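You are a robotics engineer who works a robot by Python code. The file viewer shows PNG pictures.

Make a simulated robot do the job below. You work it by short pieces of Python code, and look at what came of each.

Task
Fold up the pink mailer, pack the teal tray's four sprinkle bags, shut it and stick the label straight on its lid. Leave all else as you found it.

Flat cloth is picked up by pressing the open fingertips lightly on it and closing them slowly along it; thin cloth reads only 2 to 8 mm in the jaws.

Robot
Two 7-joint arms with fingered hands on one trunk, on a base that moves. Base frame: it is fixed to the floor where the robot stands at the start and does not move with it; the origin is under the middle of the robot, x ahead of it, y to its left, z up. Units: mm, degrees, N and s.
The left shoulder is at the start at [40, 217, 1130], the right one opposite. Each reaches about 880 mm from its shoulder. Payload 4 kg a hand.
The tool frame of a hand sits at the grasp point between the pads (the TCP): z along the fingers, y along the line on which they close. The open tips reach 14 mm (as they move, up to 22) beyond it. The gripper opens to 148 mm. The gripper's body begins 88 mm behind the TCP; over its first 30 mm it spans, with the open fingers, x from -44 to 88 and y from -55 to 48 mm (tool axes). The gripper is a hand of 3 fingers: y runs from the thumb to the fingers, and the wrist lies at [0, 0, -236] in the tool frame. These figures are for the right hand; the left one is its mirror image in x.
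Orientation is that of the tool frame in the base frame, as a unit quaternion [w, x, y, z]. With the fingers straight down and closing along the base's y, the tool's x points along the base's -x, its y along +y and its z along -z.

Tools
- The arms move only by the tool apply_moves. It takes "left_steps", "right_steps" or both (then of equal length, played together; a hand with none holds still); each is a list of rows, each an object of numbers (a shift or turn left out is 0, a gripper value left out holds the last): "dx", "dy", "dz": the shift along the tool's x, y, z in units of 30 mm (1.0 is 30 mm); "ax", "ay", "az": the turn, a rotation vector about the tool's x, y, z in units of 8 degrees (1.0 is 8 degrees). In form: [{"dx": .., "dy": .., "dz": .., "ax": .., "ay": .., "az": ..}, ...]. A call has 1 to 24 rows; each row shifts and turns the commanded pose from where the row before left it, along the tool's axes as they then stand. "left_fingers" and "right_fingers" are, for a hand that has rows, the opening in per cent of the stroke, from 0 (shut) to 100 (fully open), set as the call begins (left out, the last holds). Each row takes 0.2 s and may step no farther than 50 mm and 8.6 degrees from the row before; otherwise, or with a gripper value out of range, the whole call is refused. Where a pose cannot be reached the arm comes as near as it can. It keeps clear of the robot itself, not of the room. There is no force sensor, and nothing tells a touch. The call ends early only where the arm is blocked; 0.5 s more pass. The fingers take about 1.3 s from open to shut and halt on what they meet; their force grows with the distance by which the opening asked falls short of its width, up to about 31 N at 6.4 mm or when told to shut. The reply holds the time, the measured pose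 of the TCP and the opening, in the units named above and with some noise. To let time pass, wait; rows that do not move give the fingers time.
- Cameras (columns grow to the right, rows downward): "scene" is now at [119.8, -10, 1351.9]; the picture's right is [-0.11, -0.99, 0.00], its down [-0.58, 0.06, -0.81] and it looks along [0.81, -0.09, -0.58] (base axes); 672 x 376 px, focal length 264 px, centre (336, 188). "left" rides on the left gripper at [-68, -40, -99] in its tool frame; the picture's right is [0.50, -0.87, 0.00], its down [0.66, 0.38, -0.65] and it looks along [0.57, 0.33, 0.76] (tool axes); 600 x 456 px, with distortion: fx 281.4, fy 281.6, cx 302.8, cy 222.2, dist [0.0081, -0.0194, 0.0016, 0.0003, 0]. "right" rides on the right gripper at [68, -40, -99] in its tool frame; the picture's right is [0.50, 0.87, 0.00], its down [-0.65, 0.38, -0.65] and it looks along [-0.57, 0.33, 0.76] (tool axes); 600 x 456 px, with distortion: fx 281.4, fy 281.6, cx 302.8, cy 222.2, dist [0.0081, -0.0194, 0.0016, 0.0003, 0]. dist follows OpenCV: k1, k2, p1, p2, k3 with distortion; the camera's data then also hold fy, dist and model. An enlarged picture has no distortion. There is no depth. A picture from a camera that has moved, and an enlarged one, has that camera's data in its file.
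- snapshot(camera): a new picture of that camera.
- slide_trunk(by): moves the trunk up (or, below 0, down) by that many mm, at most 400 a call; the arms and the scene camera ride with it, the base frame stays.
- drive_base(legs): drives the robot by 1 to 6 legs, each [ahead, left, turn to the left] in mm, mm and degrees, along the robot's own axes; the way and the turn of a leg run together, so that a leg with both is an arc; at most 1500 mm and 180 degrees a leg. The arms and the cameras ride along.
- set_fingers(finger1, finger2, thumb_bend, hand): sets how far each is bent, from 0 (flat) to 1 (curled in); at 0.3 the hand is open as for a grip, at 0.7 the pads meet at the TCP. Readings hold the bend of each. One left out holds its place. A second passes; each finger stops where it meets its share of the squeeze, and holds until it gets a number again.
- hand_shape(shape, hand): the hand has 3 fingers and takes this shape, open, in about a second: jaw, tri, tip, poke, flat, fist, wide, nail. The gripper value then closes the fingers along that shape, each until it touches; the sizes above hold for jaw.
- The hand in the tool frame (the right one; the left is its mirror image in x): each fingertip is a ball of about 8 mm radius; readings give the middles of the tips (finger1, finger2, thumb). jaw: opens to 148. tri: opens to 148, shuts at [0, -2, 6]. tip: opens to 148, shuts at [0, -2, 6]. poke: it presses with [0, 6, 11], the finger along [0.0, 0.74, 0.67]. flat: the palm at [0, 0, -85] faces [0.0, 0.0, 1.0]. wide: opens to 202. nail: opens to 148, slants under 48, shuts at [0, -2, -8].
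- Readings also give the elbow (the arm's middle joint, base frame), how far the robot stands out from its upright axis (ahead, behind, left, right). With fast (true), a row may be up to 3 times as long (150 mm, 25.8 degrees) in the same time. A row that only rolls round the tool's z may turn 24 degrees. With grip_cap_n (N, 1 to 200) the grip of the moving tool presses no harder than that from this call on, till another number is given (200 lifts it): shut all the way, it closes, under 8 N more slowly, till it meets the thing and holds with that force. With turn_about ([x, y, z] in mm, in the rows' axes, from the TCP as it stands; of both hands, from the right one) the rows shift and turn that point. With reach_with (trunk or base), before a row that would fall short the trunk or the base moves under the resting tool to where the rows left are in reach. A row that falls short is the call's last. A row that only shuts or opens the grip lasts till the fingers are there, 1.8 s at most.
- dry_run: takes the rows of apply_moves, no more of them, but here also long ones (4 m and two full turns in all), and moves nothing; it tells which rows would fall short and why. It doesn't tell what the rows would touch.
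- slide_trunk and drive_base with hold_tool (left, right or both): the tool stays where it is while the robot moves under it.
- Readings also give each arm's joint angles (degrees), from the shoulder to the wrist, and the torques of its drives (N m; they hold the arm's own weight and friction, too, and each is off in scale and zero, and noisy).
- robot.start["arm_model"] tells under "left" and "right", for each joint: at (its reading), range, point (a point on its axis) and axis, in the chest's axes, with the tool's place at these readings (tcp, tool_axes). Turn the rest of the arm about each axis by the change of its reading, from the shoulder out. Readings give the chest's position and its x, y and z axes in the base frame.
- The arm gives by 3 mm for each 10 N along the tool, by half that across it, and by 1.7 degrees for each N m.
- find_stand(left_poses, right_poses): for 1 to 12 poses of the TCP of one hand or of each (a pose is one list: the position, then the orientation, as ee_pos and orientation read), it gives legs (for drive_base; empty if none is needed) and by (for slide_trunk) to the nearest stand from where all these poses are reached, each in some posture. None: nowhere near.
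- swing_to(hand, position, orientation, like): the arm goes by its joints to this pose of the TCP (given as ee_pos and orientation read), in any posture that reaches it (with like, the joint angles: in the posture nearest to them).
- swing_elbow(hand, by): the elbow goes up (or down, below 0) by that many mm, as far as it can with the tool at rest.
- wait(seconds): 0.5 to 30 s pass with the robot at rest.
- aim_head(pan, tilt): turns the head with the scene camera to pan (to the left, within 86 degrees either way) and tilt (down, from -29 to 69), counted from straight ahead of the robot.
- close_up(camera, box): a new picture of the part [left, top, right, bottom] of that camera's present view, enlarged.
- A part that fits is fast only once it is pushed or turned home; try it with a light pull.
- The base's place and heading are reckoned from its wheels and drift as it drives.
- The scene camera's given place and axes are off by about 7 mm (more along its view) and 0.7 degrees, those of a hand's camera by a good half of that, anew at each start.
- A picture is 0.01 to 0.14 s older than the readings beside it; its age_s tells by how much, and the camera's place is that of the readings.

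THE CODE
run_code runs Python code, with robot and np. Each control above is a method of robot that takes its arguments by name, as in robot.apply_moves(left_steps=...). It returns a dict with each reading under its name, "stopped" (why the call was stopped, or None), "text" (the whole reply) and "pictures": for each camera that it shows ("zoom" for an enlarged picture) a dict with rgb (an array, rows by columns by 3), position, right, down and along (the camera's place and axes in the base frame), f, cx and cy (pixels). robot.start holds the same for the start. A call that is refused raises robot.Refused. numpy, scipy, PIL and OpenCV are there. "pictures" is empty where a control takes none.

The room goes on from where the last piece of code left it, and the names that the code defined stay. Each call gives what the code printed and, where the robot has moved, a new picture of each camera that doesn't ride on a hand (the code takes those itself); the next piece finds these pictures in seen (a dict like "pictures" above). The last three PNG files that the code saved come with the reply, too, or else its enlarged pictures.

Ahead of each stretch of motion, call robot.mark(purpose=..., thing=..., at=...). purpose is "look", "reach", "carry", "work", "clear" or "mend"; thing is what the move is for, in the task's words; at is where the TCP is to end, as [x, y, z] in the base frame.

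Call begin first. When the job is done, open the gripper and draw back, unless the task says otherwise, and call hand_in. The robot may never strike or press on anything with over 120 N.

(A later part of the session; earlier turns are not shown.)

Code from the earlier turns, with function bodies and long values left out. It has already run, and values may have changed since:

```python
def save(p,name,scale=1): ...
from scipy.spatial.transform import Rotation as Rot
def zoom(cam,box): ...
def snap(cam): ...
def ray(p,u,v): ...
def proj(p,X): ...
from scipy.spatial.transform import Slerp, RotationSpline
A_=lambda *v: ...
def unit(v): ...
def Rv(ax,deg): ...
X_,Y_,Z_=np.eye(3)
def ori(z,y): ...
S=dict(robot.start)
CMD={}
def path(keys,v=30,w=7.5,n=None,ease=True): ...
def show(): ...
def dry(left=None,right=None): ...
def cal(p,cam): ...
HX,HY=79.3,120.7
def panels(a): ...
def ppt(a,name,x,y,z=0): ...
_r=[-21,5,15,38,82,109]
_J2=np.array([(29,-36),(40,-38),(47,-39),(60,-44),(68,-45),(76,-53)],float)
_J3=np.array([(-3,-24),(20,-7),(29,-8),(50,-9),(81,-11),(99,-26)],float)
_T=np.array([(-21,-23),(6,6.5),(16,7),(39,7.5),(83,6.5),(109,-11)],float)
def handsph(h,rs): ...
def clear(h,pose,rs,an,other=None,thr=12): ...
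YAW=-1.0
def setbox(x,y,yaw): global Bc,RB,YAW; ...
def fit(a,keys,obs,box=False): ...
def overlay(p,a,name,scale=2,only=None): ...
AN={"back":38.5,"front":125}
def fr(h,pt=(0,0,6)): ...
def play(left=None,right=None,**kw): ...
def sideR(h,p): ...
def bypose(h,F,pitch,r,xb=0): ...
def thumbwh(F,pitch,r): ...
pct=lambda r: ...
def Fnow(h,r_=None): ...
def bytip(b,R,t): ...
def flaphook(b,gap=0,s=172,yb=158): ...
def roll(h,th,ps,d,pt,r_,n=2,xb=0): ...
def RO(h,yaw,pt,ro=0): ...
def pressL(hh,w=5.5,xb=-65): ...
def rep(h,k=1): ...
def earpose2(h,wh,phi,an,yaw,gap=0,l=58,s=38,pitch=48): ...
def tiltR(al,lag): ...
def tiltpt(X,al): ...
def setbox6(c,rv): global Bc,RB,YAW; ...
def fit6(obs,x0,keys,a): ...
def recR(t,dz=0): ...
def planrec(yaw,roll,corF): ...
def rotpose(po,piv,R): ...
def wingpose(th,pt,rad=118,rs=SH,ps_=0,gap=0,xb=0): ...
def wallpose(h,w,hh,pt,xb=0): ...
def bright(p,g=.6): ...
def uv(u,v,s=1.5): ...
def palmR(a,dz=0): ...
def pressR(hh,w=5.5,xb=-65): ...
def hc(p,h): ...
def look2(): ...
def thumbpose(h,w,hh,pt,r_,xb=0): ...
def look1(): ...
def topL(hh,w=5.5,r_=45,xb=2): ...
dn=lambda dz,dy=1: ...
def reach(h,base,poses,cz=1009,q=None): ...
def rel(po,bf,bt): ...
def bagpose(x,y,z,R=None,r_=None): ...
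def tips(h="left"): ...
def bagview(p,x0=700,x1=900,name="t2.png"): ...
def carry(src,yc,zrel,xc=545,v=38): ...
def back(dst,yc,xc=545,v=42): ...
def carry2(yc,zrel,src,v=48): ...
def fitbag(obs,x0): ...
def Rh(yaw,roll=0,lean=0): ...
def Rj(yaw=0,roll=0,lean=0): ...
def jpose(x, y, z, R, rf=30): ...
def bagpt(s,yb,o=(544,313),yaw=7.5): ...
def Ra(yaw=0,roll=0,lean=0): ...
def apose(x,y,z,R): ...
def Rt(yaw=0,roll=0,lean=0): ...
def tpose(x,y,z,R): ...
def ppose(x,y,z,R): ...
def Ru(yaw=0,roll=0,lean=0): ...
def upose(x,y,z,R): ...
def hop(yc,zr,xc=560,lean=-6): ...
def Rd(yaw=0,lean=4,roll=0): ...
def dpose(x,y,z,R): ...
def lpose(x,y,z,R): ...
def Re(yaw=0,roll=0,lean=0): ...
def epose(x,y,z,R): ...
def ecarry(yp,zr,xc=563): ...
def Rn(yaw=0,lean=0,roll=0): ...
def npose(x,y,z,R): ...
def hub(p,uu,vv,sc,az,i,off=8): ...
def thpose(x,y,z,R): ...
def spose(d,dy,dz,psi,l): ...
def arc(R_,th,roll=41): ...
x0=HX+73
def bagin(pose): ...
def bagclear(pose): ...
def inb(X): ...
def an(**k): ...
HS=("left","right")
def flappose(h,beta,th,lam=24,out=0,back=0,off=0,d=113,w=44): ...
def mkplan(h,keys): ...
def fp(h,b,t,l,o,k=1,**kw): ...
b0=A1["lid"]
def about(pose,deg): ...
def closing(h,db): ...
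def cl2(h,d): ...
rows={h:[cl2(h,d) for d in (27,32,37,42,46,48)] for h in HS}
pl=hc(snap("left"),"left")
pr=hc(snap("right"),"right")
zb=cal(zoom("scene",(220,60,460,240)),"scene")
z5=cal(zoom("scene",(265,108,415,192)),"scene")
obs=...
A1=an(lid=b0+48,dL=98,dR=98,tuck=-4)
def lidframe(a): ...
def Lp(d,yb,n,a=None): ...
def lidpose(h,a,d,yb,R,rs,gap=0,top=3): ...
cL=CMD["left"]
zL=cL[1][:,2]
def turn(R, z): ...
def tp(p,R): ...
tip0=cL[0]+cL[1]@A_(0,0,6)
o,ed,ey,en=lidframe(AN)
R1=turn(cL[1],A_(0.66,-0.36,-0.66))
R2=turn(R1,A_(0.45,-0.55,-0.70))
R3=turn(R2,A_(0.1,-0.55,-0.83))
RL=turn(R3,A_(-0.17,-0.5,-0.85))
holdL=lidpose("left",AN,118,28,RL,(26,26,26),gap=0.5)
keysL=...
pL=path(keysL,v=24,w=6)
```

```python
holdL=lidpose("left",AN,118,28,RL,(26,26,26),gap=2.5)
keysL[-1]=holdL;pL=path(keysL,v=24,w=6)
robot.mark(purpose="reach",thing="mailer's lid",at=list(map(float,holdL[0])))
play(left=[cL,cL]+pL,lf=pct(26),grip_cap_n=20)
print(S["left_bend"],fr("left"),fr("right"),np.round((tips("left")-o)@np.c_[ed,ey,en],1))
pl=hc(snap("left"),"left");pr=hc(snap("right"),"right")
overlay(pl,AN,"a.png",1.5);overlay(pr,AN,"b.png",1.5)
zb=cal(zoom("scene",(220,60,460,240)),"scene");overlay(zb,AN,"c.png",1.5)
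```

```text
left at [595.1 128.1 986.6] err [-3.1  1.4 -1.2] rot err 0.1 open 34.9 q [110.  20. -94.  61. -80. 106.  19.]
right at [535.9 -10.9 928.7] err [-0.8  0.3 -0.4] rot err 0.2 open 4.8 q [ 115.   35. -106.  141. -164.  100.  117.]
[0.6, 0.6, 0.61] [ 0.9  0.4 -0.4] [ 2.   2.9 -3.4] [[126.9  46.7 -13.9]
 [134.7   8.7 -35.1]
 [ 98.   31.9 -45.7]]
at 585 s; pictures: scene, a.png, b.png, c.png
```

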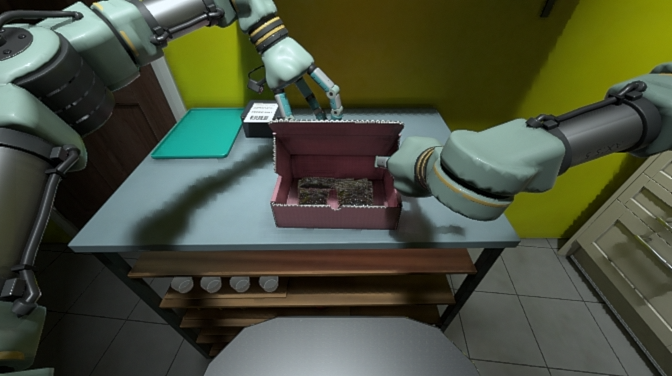

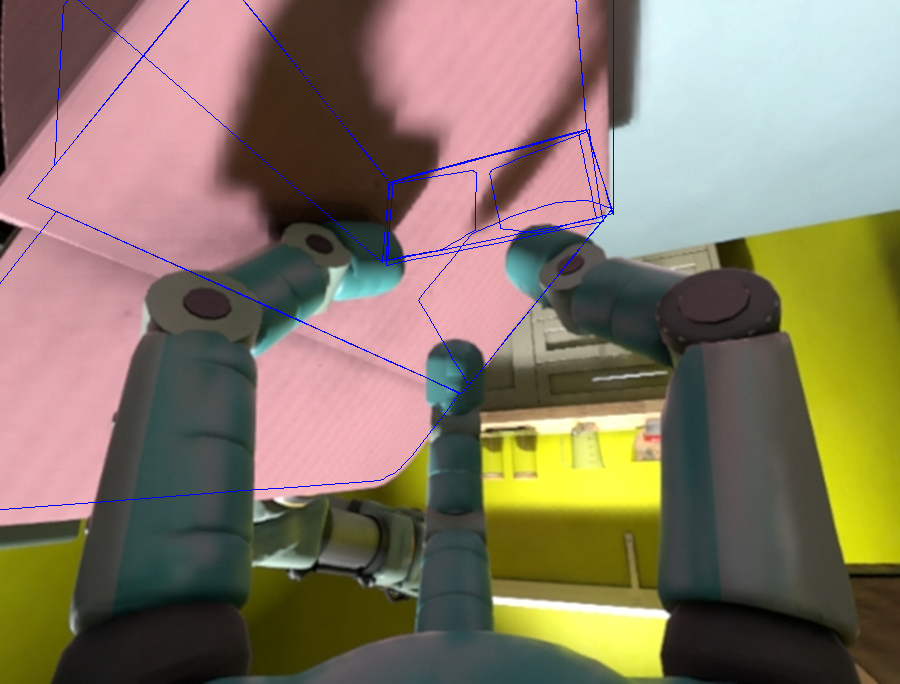

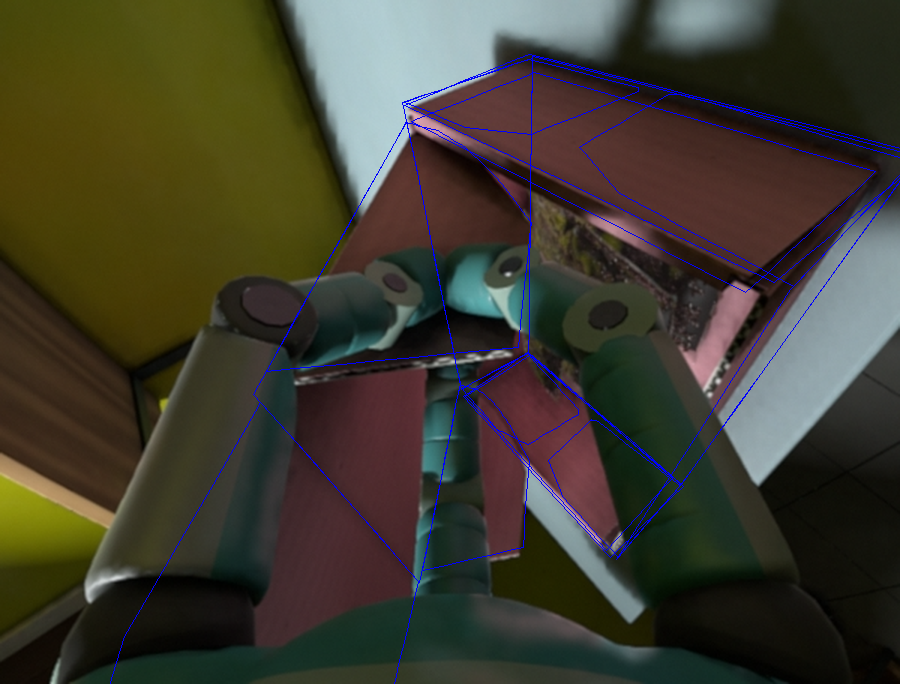

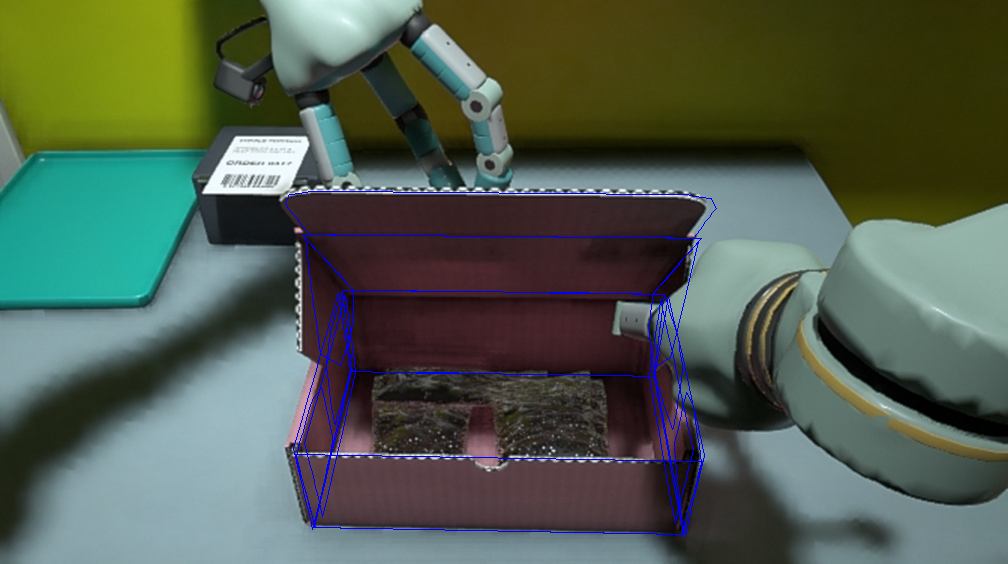

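```python
z5=cal(zoom("scene",(262,140,312,196)),"scene");save(z5,"b.png",1.5)
z6=zoom("right",(290,230,400,390));save(z6,"a.png",1.5)
```

```text
at 585 s; pictures: b.png, a.png
```

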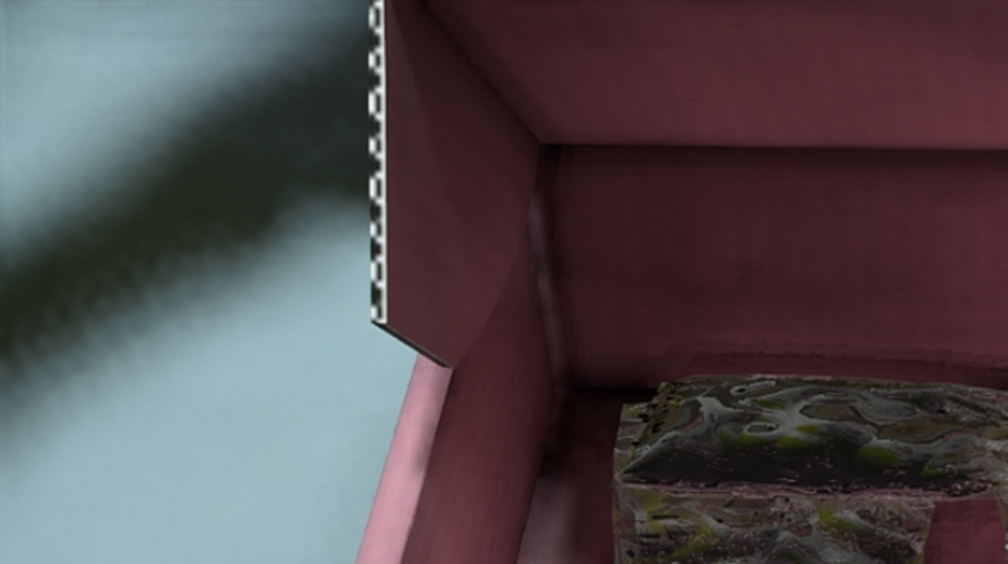

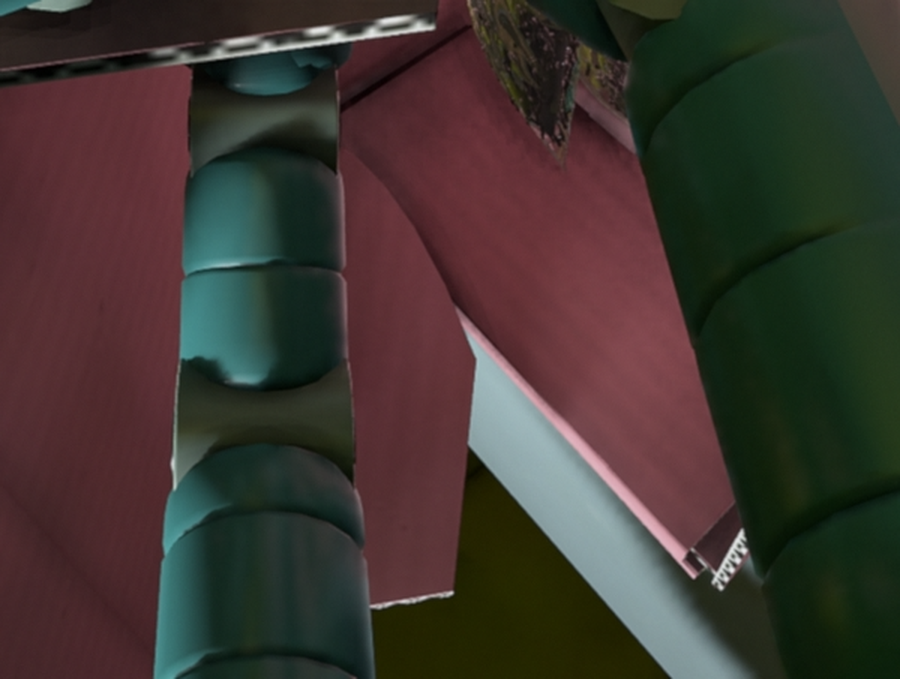

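```python
cR=CMD["right"]
setbox(565.1,100.5,-1.5)
o,ed,ey,en=lidframe(AN)
def RTk(pitch,yaw=10):
    z=Rv(Z_,YAW+yaw)@A_(np.cos(np.radians(pitch)),0,-np.sin(np.radians(pitch)))
    return ori(z,-(Rv(Z_,YAW+yaw)@A_(np.sin(np.radians(pitch)),0,np.cos(np.radians(pitch)))))
THR=A_(0,-60,6.5)
def thp(p,R): return p-R@THR,R
def tuckpt(a,c,nrm,yb=8):   # c along the tuck from its crease, nrm off its outer face
    return ppt(a,"tuck",x0+154+c,yb,-3-nrm)
Rk=RTk(52)
pre=thp(tuckpt(AN,68+18,16),Rk)
Ra1=turn(cR[1],A_(0.72,0.27,-0.64));Ra2=turn(cR[1],A_(0.66,0.36,-0.66))
mid=Slerp([0,1],Rot.from_matrix([Ra2,Rk]))([0.3,0.7]).as_matrix()
k1=[cR,tp(Lp(137,-112,46),Ra1),tp(Lp(162,-128,48),Ra2),tp(Lp(200,-135,52),mid[0])]
k2=[k1[-1],tp(Lp(262,-85,52),mid[1]),pre]
p1=path(k1,v=24,w=6);p2=path(k2,v=26,w=6)
oth=("left",CMD["left"],(26,26,26))
for p in p1: print(np.round(p[0]),clear("right",p,(26,26,26),AN,other=oth,thr=14))
for i,p in enumerate(p2): print(np.round(p[0]),clear("right",p,(min(60,26+11*(i+1)),)*3,AN,other=oth,thr=14))
def tuckpose(beta,th,pitch=52,yb=8):
    a=an(lid=beta,tuck=th)
    psi=np.radians(min(39+th,90))
    if th<=51: p=tuckpt(a,68+9*np.cos(psi)-0.8,9*np.sin(psi),yb)
    else: p=tuckpt(a,67.2-(th-51)*0.17,9+(th-51)*0.015,yb)
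    return thp(p,RTk(pitch))
b=AN["lid"]
fold=[tuckpose(b,t) for t in (-2,10,25,40,55,70,85,100,112)]+[tuckpose(b+12,106),tuckpose(b+22,102)]
for p,(bb_,t) in zip(fold,[(b,t) for t in (-2,10,25,40,55,70,85,100,112)]+[(b+12,106),(b+22,102)]): print(t,np.round(p[0]+p[1]@THR),clear("right",p,(60,60,60),an(lid=bb_,tuck=t),other=oth,thr=14))
dry(None,p1+p2+fold)
```

```text
[533. -11. 932.] dR:7(thT)
[524. -12. 939.] dR:7(thT)
[513. -15. 949.] dR:10(thT)
[499. -28. 961.] 
[487. -32. 972.] 
[475. -34. 982.] 
[470. -34. 986.] 
[459. -28. 996.] 
[ 442.  -13. 1015.] 
[ 431.    3. 1027.] 
[ 428.   21. 1031.] 
[ 430.   41. 1031.] 
[ 435.   64. 1031.] 
[ 445.   89. 1030.] 
[ 453.  103. 1030.] 
-2 [ 503.  110. 1046.] tuck:-1(thT)
10 [ 493.  110. 1036.] tuck:-0(thT)
25 [ 484.  111. 1021.] tuck:-0(thT)
40 [ 479.  111. 1004.] tuck:0(thT)
55 [479. 111. 986.] tuck:0(thT)
70 [483. 111. 970.] tuck:0(thT)
85 [491. 110. 956.] tuck:0(thT)
100 [501. 110. 945.] tuck:-0(thT)
112 [511. 110. 938.] tuck:0(thT)
106 [495. 110. 909.] tuck:-0(thT)
102 [488. 111. 882.] front:1(thT) tuck:-0(thT)
every row is in reach
right fingertips at the last pose, as now bent (base frame): [[441.0, 98.0, 846.0], [436.0, 112.0, 844.0], [447.0, 105.0, 852.0]]
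at 585 s; pictures: scene
```

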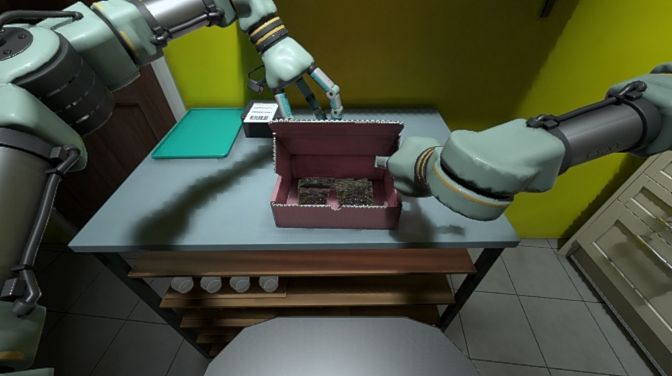

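```python
robot.mark(purpose="reach",thing="mailer's tuck",at=list(map(float,pre[0])))
pa=path([cR]+k1[1:]+k2[1:],v=25,w=6)
i=next(i for i,p in enumerate(pa) if (p[0]+p[1]@A_(0,0,6)-o)@ed>200)
play(right=[cR,cR]+pa[:i+1],rf=pct(26),grip_cap_n=20,quiet=True)
play(right=pa[i+1:],rf=pct(60))
print(S["right_bend"],fr("left"),fr("right"),np.round((tips("right")-o)@np.c_[ed,ey,en],1))
pl=hc(snap("left"),"left");pr=hc(snap("right"),"right")
overlay(pl,AN,"a.png",1.5);overlay(pr,AN,"b.png",1.5)
zb=cal(zoom("scene",(220,60,460,240)),"scene");overlay(zb,AN,"c.png",1.5)
```

```text
left at [594.1 129.9 988.1] err [-4.1  3.2  0.3] rot err 0.2 open 34.9 q [110.  20. -94.  61. -80. 106.  19.]
right at [ 452.7  103.2 1028.9] err [ 0.   0.7 -0.8] rot err 0.2 open 102.7 q [ 137.   16.  -95.  123. -114.   93.   71.]
[0.42, 0.42, 0.42] [ 0.1  0.3 -1.1] [-2.8  0.8  2.3] [[241.  -55.1  60.6]
 [254.3  48.   74.3]
 [239.3   7.8 -21.3]]
at 591 s; pictures: scene, a.png, b.png, c.png
```

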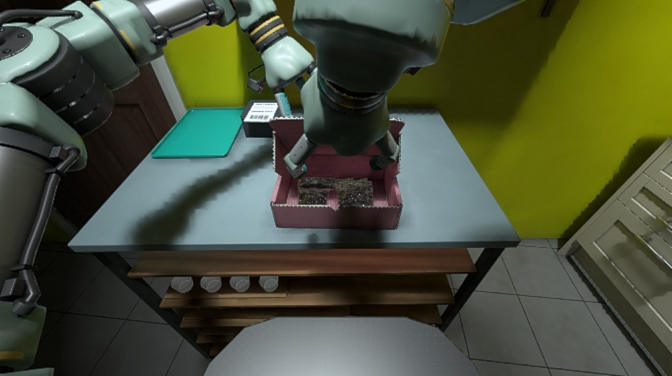

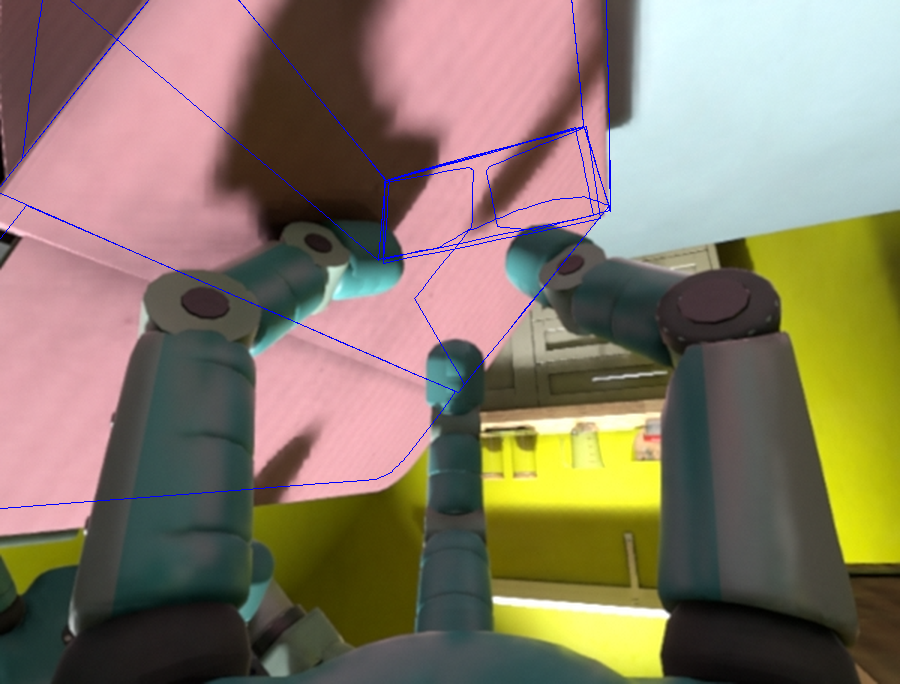

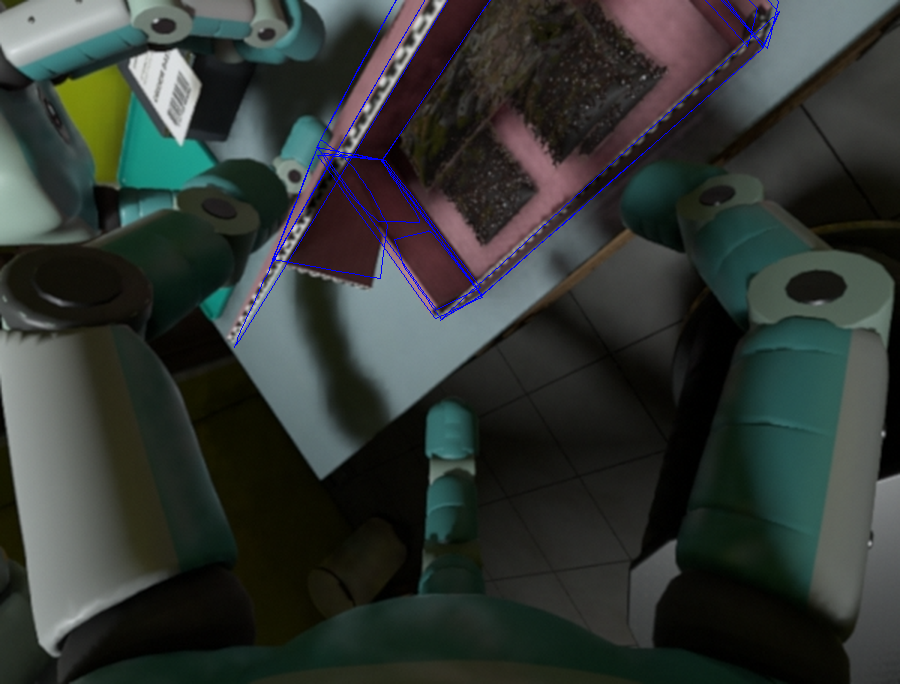

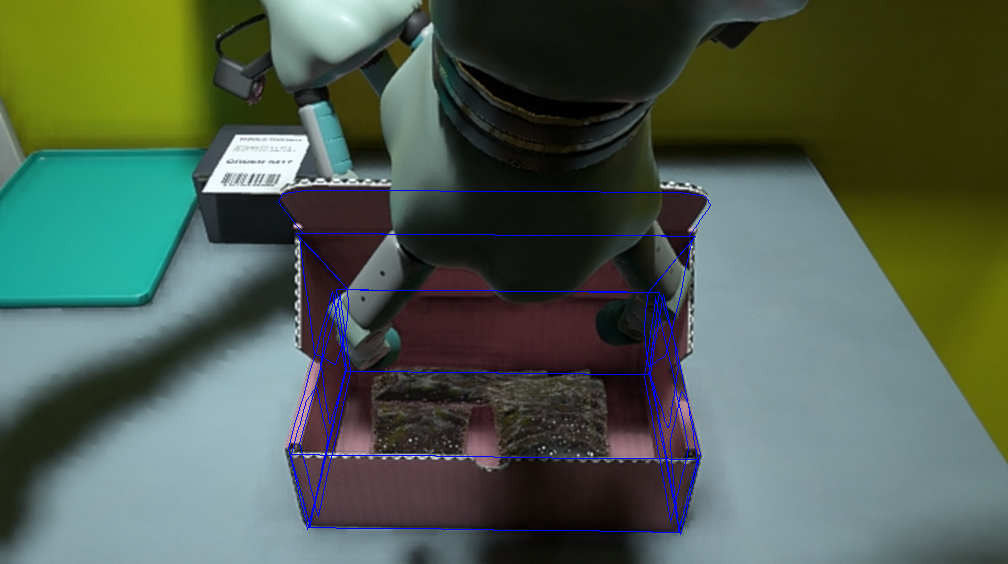

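```python
zr=zoom("right",(150,0,330,170));save(zr,"b.png",1.5)
def line2(p,pts,sc):
    # plane through the camera and an edge parallel to the hinge, as a line in (d,n)
    out=[]
    for uu,vv in pts:
        oo,dd=ray(p,*uv(uu,vv,sc));a=np.array([(oo-o)@ed,(oo-o)@en]);b_=np.array([dd@ed,dd@en]);out.append((a,b_/np.linalg.norm(b_)))
    return out
def cross2(l1,l2):
    t=np.linalg.solve(np.c_[l1[1],-l2[1]],l2[0]-l1[0]);return l1[0]+t[0]*l1[1]
La=line2(pl,[(0,537),(78,530),(257,505),(340,495)],1.5)
Lr=line2(pr,[(418,0),(363,100),(314,190)],1.5)
Ls=line2(zb,[(350,180),(670,182)],1.5)
print(La[0][0],Lr[0][0],Ls[0][0])
for a in La: print([np.round(cross2(a,b_),1) for b_ in Lr+Ls])
print("thumb in the right camera",proj(pr,tips("right")[2])*1.5,"in the left",proj(pl,tips("right")[2])*1.5, "left tips in right cam",proj(pr,tips("left"))*1.5)
```

```text
[124.8 -94.6] [334.9 -16.9] [607.7 125.1]
[array([225.7,  -8. ]), array([226.3,  -7.6]), array([226.9,  -7. ]), array([229.4,  -4.8]), array([229.4,  -4.8])]
[array([225.9,  -8.1]), array([226.5,  -7.6]), array([227.2,  -7. ]), array([229.9,  -4.7]), array([229.9,  -4.7])]
[array([224.4,  -7.9]), array([224.9,  -7.4]), array([225.6,  -6.9]), array([226.9,  -5.7]), array([226.9,  -5.7])]
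[array([224.4,  -7.9]), array([225. ,  -7.4]), array([225.6,  -6.9]), array([227. ,  -5.7]), array([227. ,  -5.7])]
thumb in the right camera [[241.3 199.8]] in the left [[239.9 564.7]] left tips in right cam [[301.4 133.6]
 [286.   33.7]
 [264.1  40.1]]
at 591 s; pictures: b.png
```

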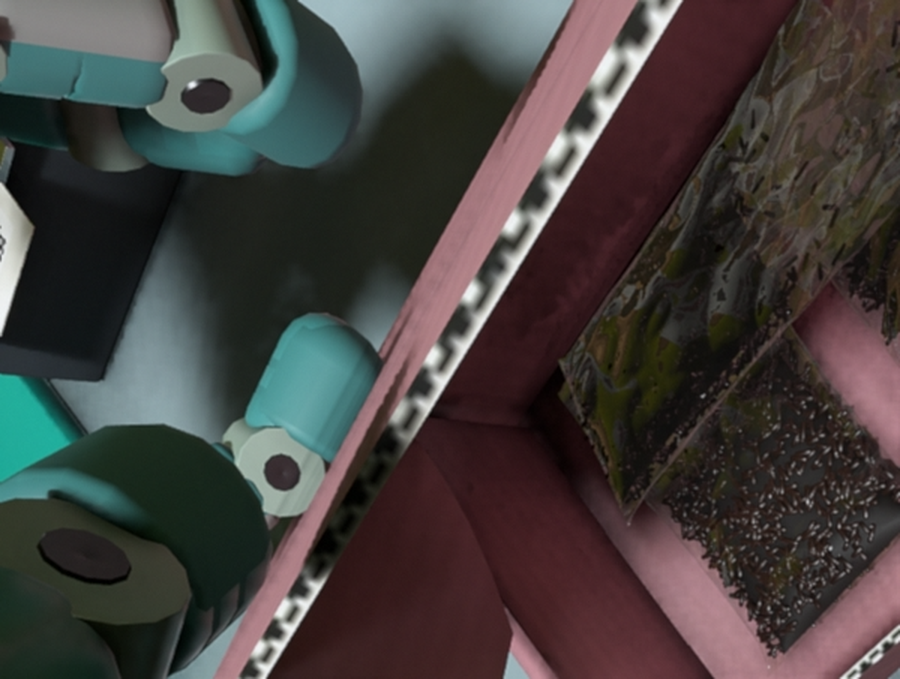

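```python
Q=np.array([156.,-3.]);LT=69.
def tk(th,db=0,yb=8,pitch=52,extra=0):
    t=np.radians(th);psi=np.radians(min(39+th,90))
    if th<=51: c_,nr=LT+9*np.cos(psi)-1.0,9*np.sin(psi)
    else: c_,nr=LT-1.0-(th-51)*0.17,9+(th-51)*0.015
    q=Q+(c_-extra)*np.array([np.cos(t),np.sin(t)])+(1.5+nr)*np.array([np.sin(t),-np.cos(t)])
    p=o+Rv(-ey,db)@(q[0]*ed+q[1]*en)+yb*ey
    return thp(p,RTk(pitch))
print([np.round((tk(t)[0]+Rk@THR-o)@np.c_[ed,en],1) for t in (-2.3,5,15,25,35,45)])
rows=[tk(-4,extra=-2.5)]+[tk(t) for t in (-2,3,10,18,27,36,45)]
robot.mark(purpose="work",thing="mailer's tuck",at=list(map(float,tk(112)[0])))
play(right=rows)
print(fr("left"),fr("right"),np.round((tips("right")[2]-o)@np.c_[ed,ey,en],1))
pl=hc(snap("left"),"left");pr=hc(snap("right"),"right")
A1=an(lid=AN["lid"]-0.6,tuck=45)
overlay(pl,A1,"a.png",1.5);overlay(pr,A1,"b.png",1.5)
zb=cal(zoom("scene",(220,60,460,240)),"scene");overlay(zb,A1,"c.png",1.5)
```

```text
[array([230.9, -12.9]), array([230.9,  -4.2]), array([229.1,   7.5]), array([225.3,  18.7]), array([219.6,  29.1]), array([212.1,  38.4])]
left at [593.8 129.8 987.9] err [-4.4  3.1  0.1] rot err 0.2 open 34.8 q [110.  20. -94.  61. -80. 106.  19.]
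right at [427.  103.5 970.4] err [-0.9  0.3  2.1] rot err 0.3 open 103.8 q [ 132.   13.  -96.  133. -121.   94.   85.]
[0.9 1.  0.7] [ 0.5  1.8 -4.4] [215.    7.8  38.5]
at 593 s; pictures: scene, a.png, b.png, c.png
```

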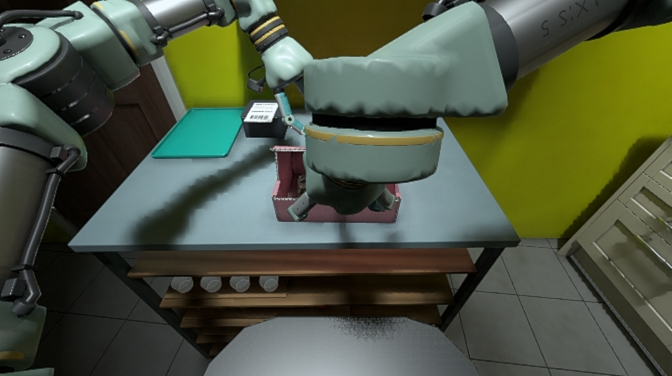

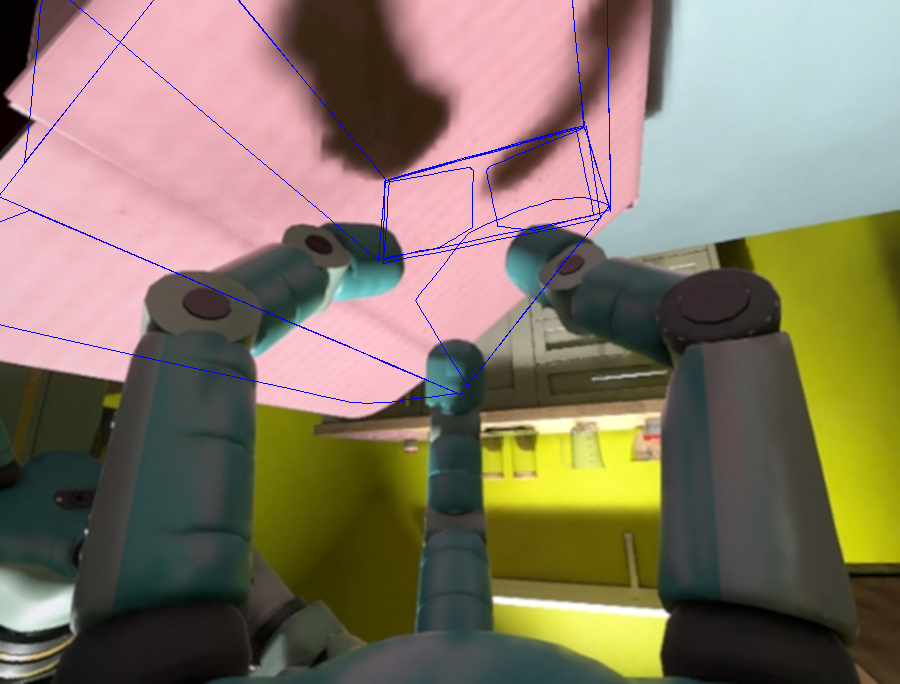

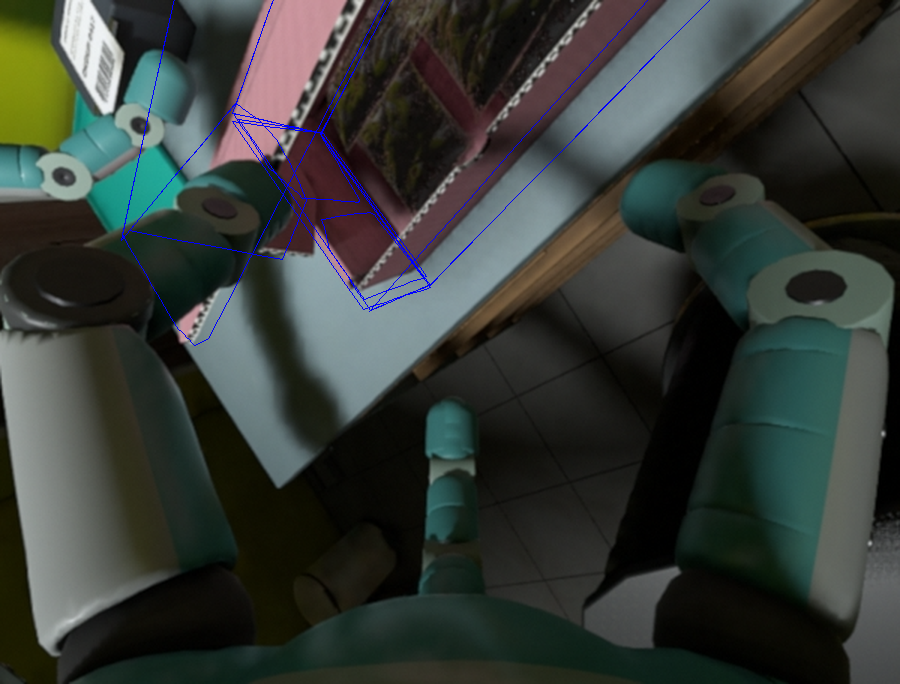

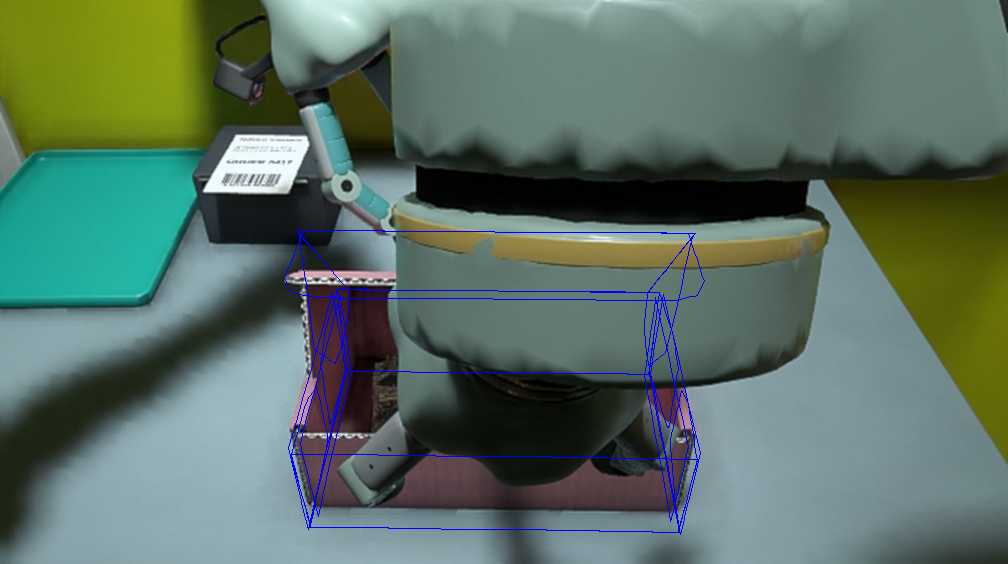

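```python
z5=cal(zoom("scene",(268,135,318,230)),"scene");save(z5,"b.png",1.5)
obs=[(zb,1.5,"front",-HX-73.5,120,293,432),(zb,1.5,"front",-HX-73.5,-120,691,436),(zb,1.5,"base",-HX,HY,311,508),(zb,1.5,"base",-HX,-HY,676,513),
(pr,1.5,"front",-HX-73.5,120,359,288),(pl,1.5,"lid",x0,-111.5,634,203),(pl,1.5,"lid",x0+154,111.5,9,97),(zb,1.5,"lid",x0+154,111.5,301,276),(pr,1.5,"dL",x0+125,175.5,314,254)]
A1=an(lid=62,tuck=5,dL=88,dR=88)
fit(A1,["lid"],obs,box=True)
o2,ed2,ey2,en2=lidframe(A1);o,ed,ey,en=o2,ed2,ey2,en2
La=line2(pl,[(0,362),(100,378),(260,404),(340,417)],1.5)
Lr=line2(pr,[(349,0),(303,90),(274,150)],1.5)
for a in La: print([np.round(cross2(a,b_),1) for b_ in Lr])
Lc=line2(pl,[(36,121),(150,185),(225,228)],1.5);print("crease at n=-3",[np.round(a[0]+a[1]*(-3-a[0][1])/a[1][1],1) for a in Lc])
print("thumb",np.round((tips("right")[2]-o)@np.c_[ed,ey,en],1),o)
overlay(pl,A1,"a.png",1.5);overlay(pr,A1,"c.png",1.5)
```

```text
{'lid': 61.9} [579.1 102.1 801. ] -1.1 [-0.2  6.6  0.4  5.2  0.3  3.7 -2.2  1.4 -1.8  8.5  2.  -6.4  5.9 -2.6 -3.3 -0.9 -2.1  1.1]
[array([226.2,   5.7]), array([225.7,   5.2]), array([225.4,   4.9])]
[array([225.8,   5.8]), array([225.3,   5.2]), array([225.1,   5. ])]
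[array([226. ,   5.7]), array([225.5,   5.2]), array([225.2,   5. ])]
[array([226.3,   5.7]), array([225.7,   5.2]), array([225.5,   4.9])]
crease at n=-3 [array([155.3,  -3. ]), array([154.7,  -3. ]), array([154.4,  -3. ])]
thumb [229.7   6.6   3. ] [666.8 100.4 873.5]
at 593 s; pictures: b.png, a.png, c.png
```

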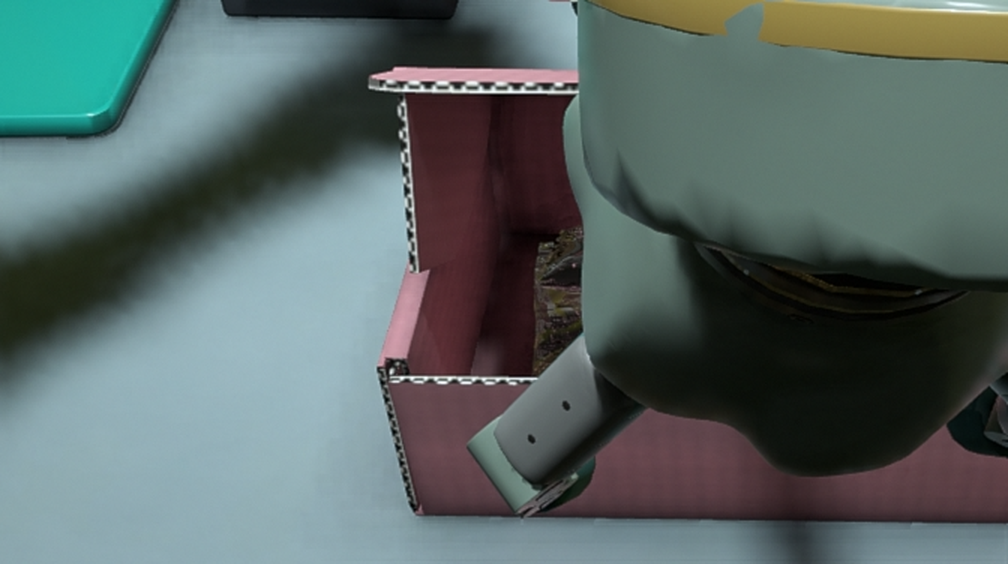

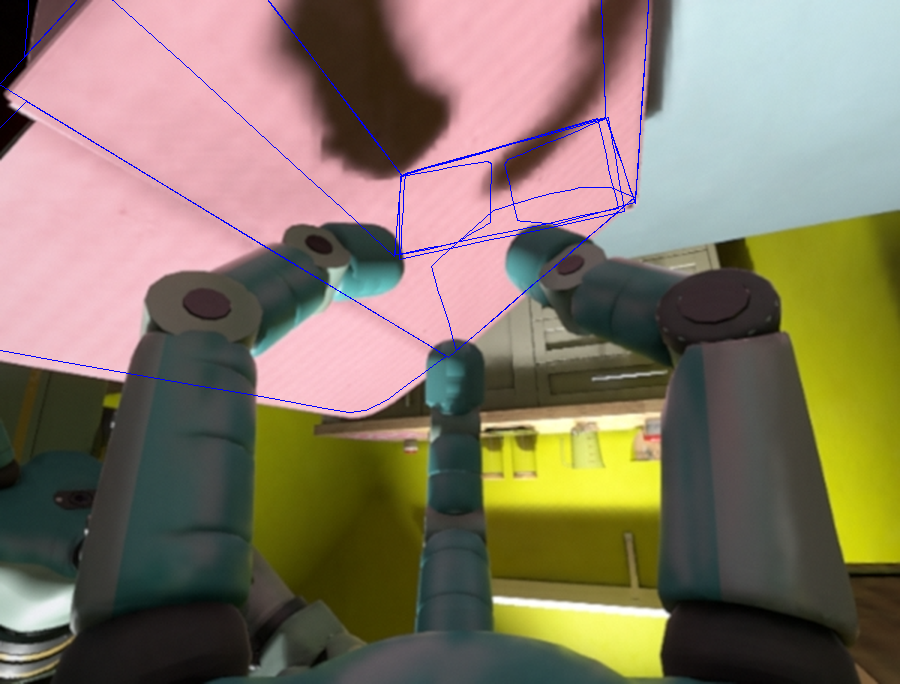

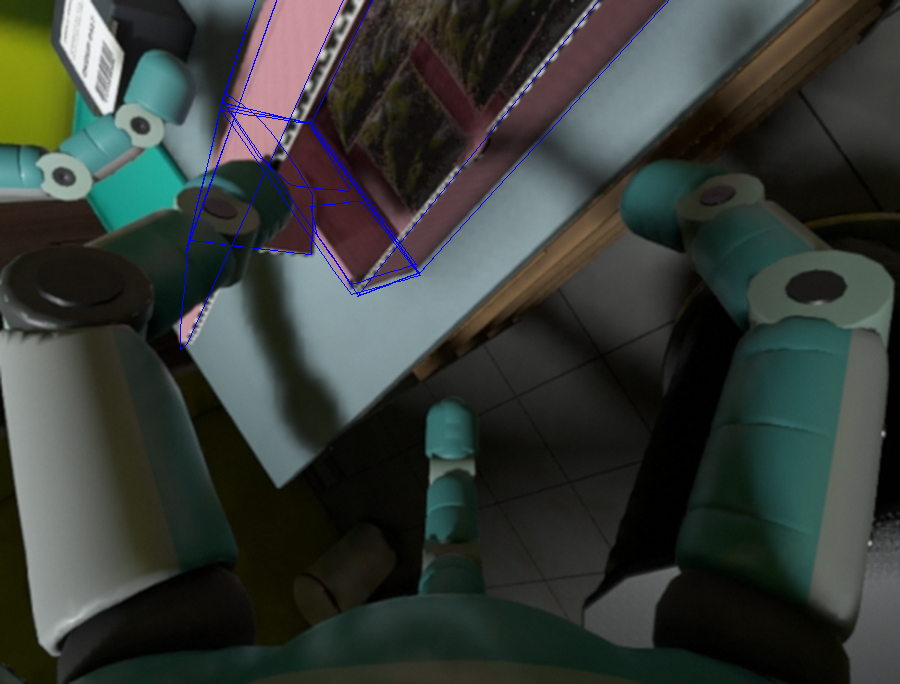

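```python
import inspect
print(AN); print(A1)
show()
```

```text
{'back': 83.35543189966246, 'front': 86.27155508735206, 'lid': 50.418828583376495, 'beR': 87, 'feR': 87, 'oR': 90, 'iR': 180, 'feL': 90, 'beL': 90, 'oL': 90, 'iL': 180, 'tuck': -2, 'dL': 95, 'dR': 100}
{'back': 83.35543189966246, 'front': 86.27155508735206, 'lid': 61.86675810644745, 'beR': 87, 'feR': 87, 'oR': 90, 'iR': 180, 'feL': 90, 'beL': 90, 'oL': 90, 'iL': 180, 'tuck': 5, 'dL': 88, 'dR': 88}
left at [593.8 129.8 987.9] err [-4.4  3.1  0.1] rot err 0.2 open 34.8 q [110.  20. -94.  61. -80. 106.  19.]
right at [427.  103.5 970.4] err [-0.9  0.3  2.1] rot err 0.3 open 103.8 q [ 132.   13.  -96.  133. -121.   94.   85.]
at 593 s; pictures: none, as the robot has not moved
```

```python
print(THR,_r,_J2,_J3,_T, HS, CMD)
ps=snap("scene");pl=snap("left");pr=snap("right")
save(ps,"s.png",2);save(pl,"l.png",1.5);save(pr,"r.png",1.5)
```

```text
[  0.  -60.    6.5] [-21, 5, 15, 38, 82, 109] [[ 29. -36.]
 [ 40. -38.]
 [ 47. -39.]
 [ 60. -44.]
 [ 68. -45.]
 [ 76. -53.]] [[ -3. -24.]
 [ 20.  -7.]
 [ 29.  -8.]
 [ 50.  -9.]
 [ 81. -11.]
 [ 99. -26.]] [[-21.  -23. ]
 [  6.    6.5]
 [ 16.    7. ]
 [ 39.    7.5]
 [ 83.    6.5]
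 [109.  -11. ]] ('left', 'right') {'left': (array([598.2, 126.7, 987.8]), array([[ 0.2, -1. , -0.2],
       [-0.9, -0.1, -0.5],
       [ 0.5,  0.2, -0.8]])), 'right': (array([427.9, 103.2, 968.3]), array([[ 0.1, -0.8,  0.6],
       [-1. , -0.1,  0.1],
       [ 0. , -0.6, -0.8]]))}
at 593 s; pictures: s.png, l.png, r.png
```

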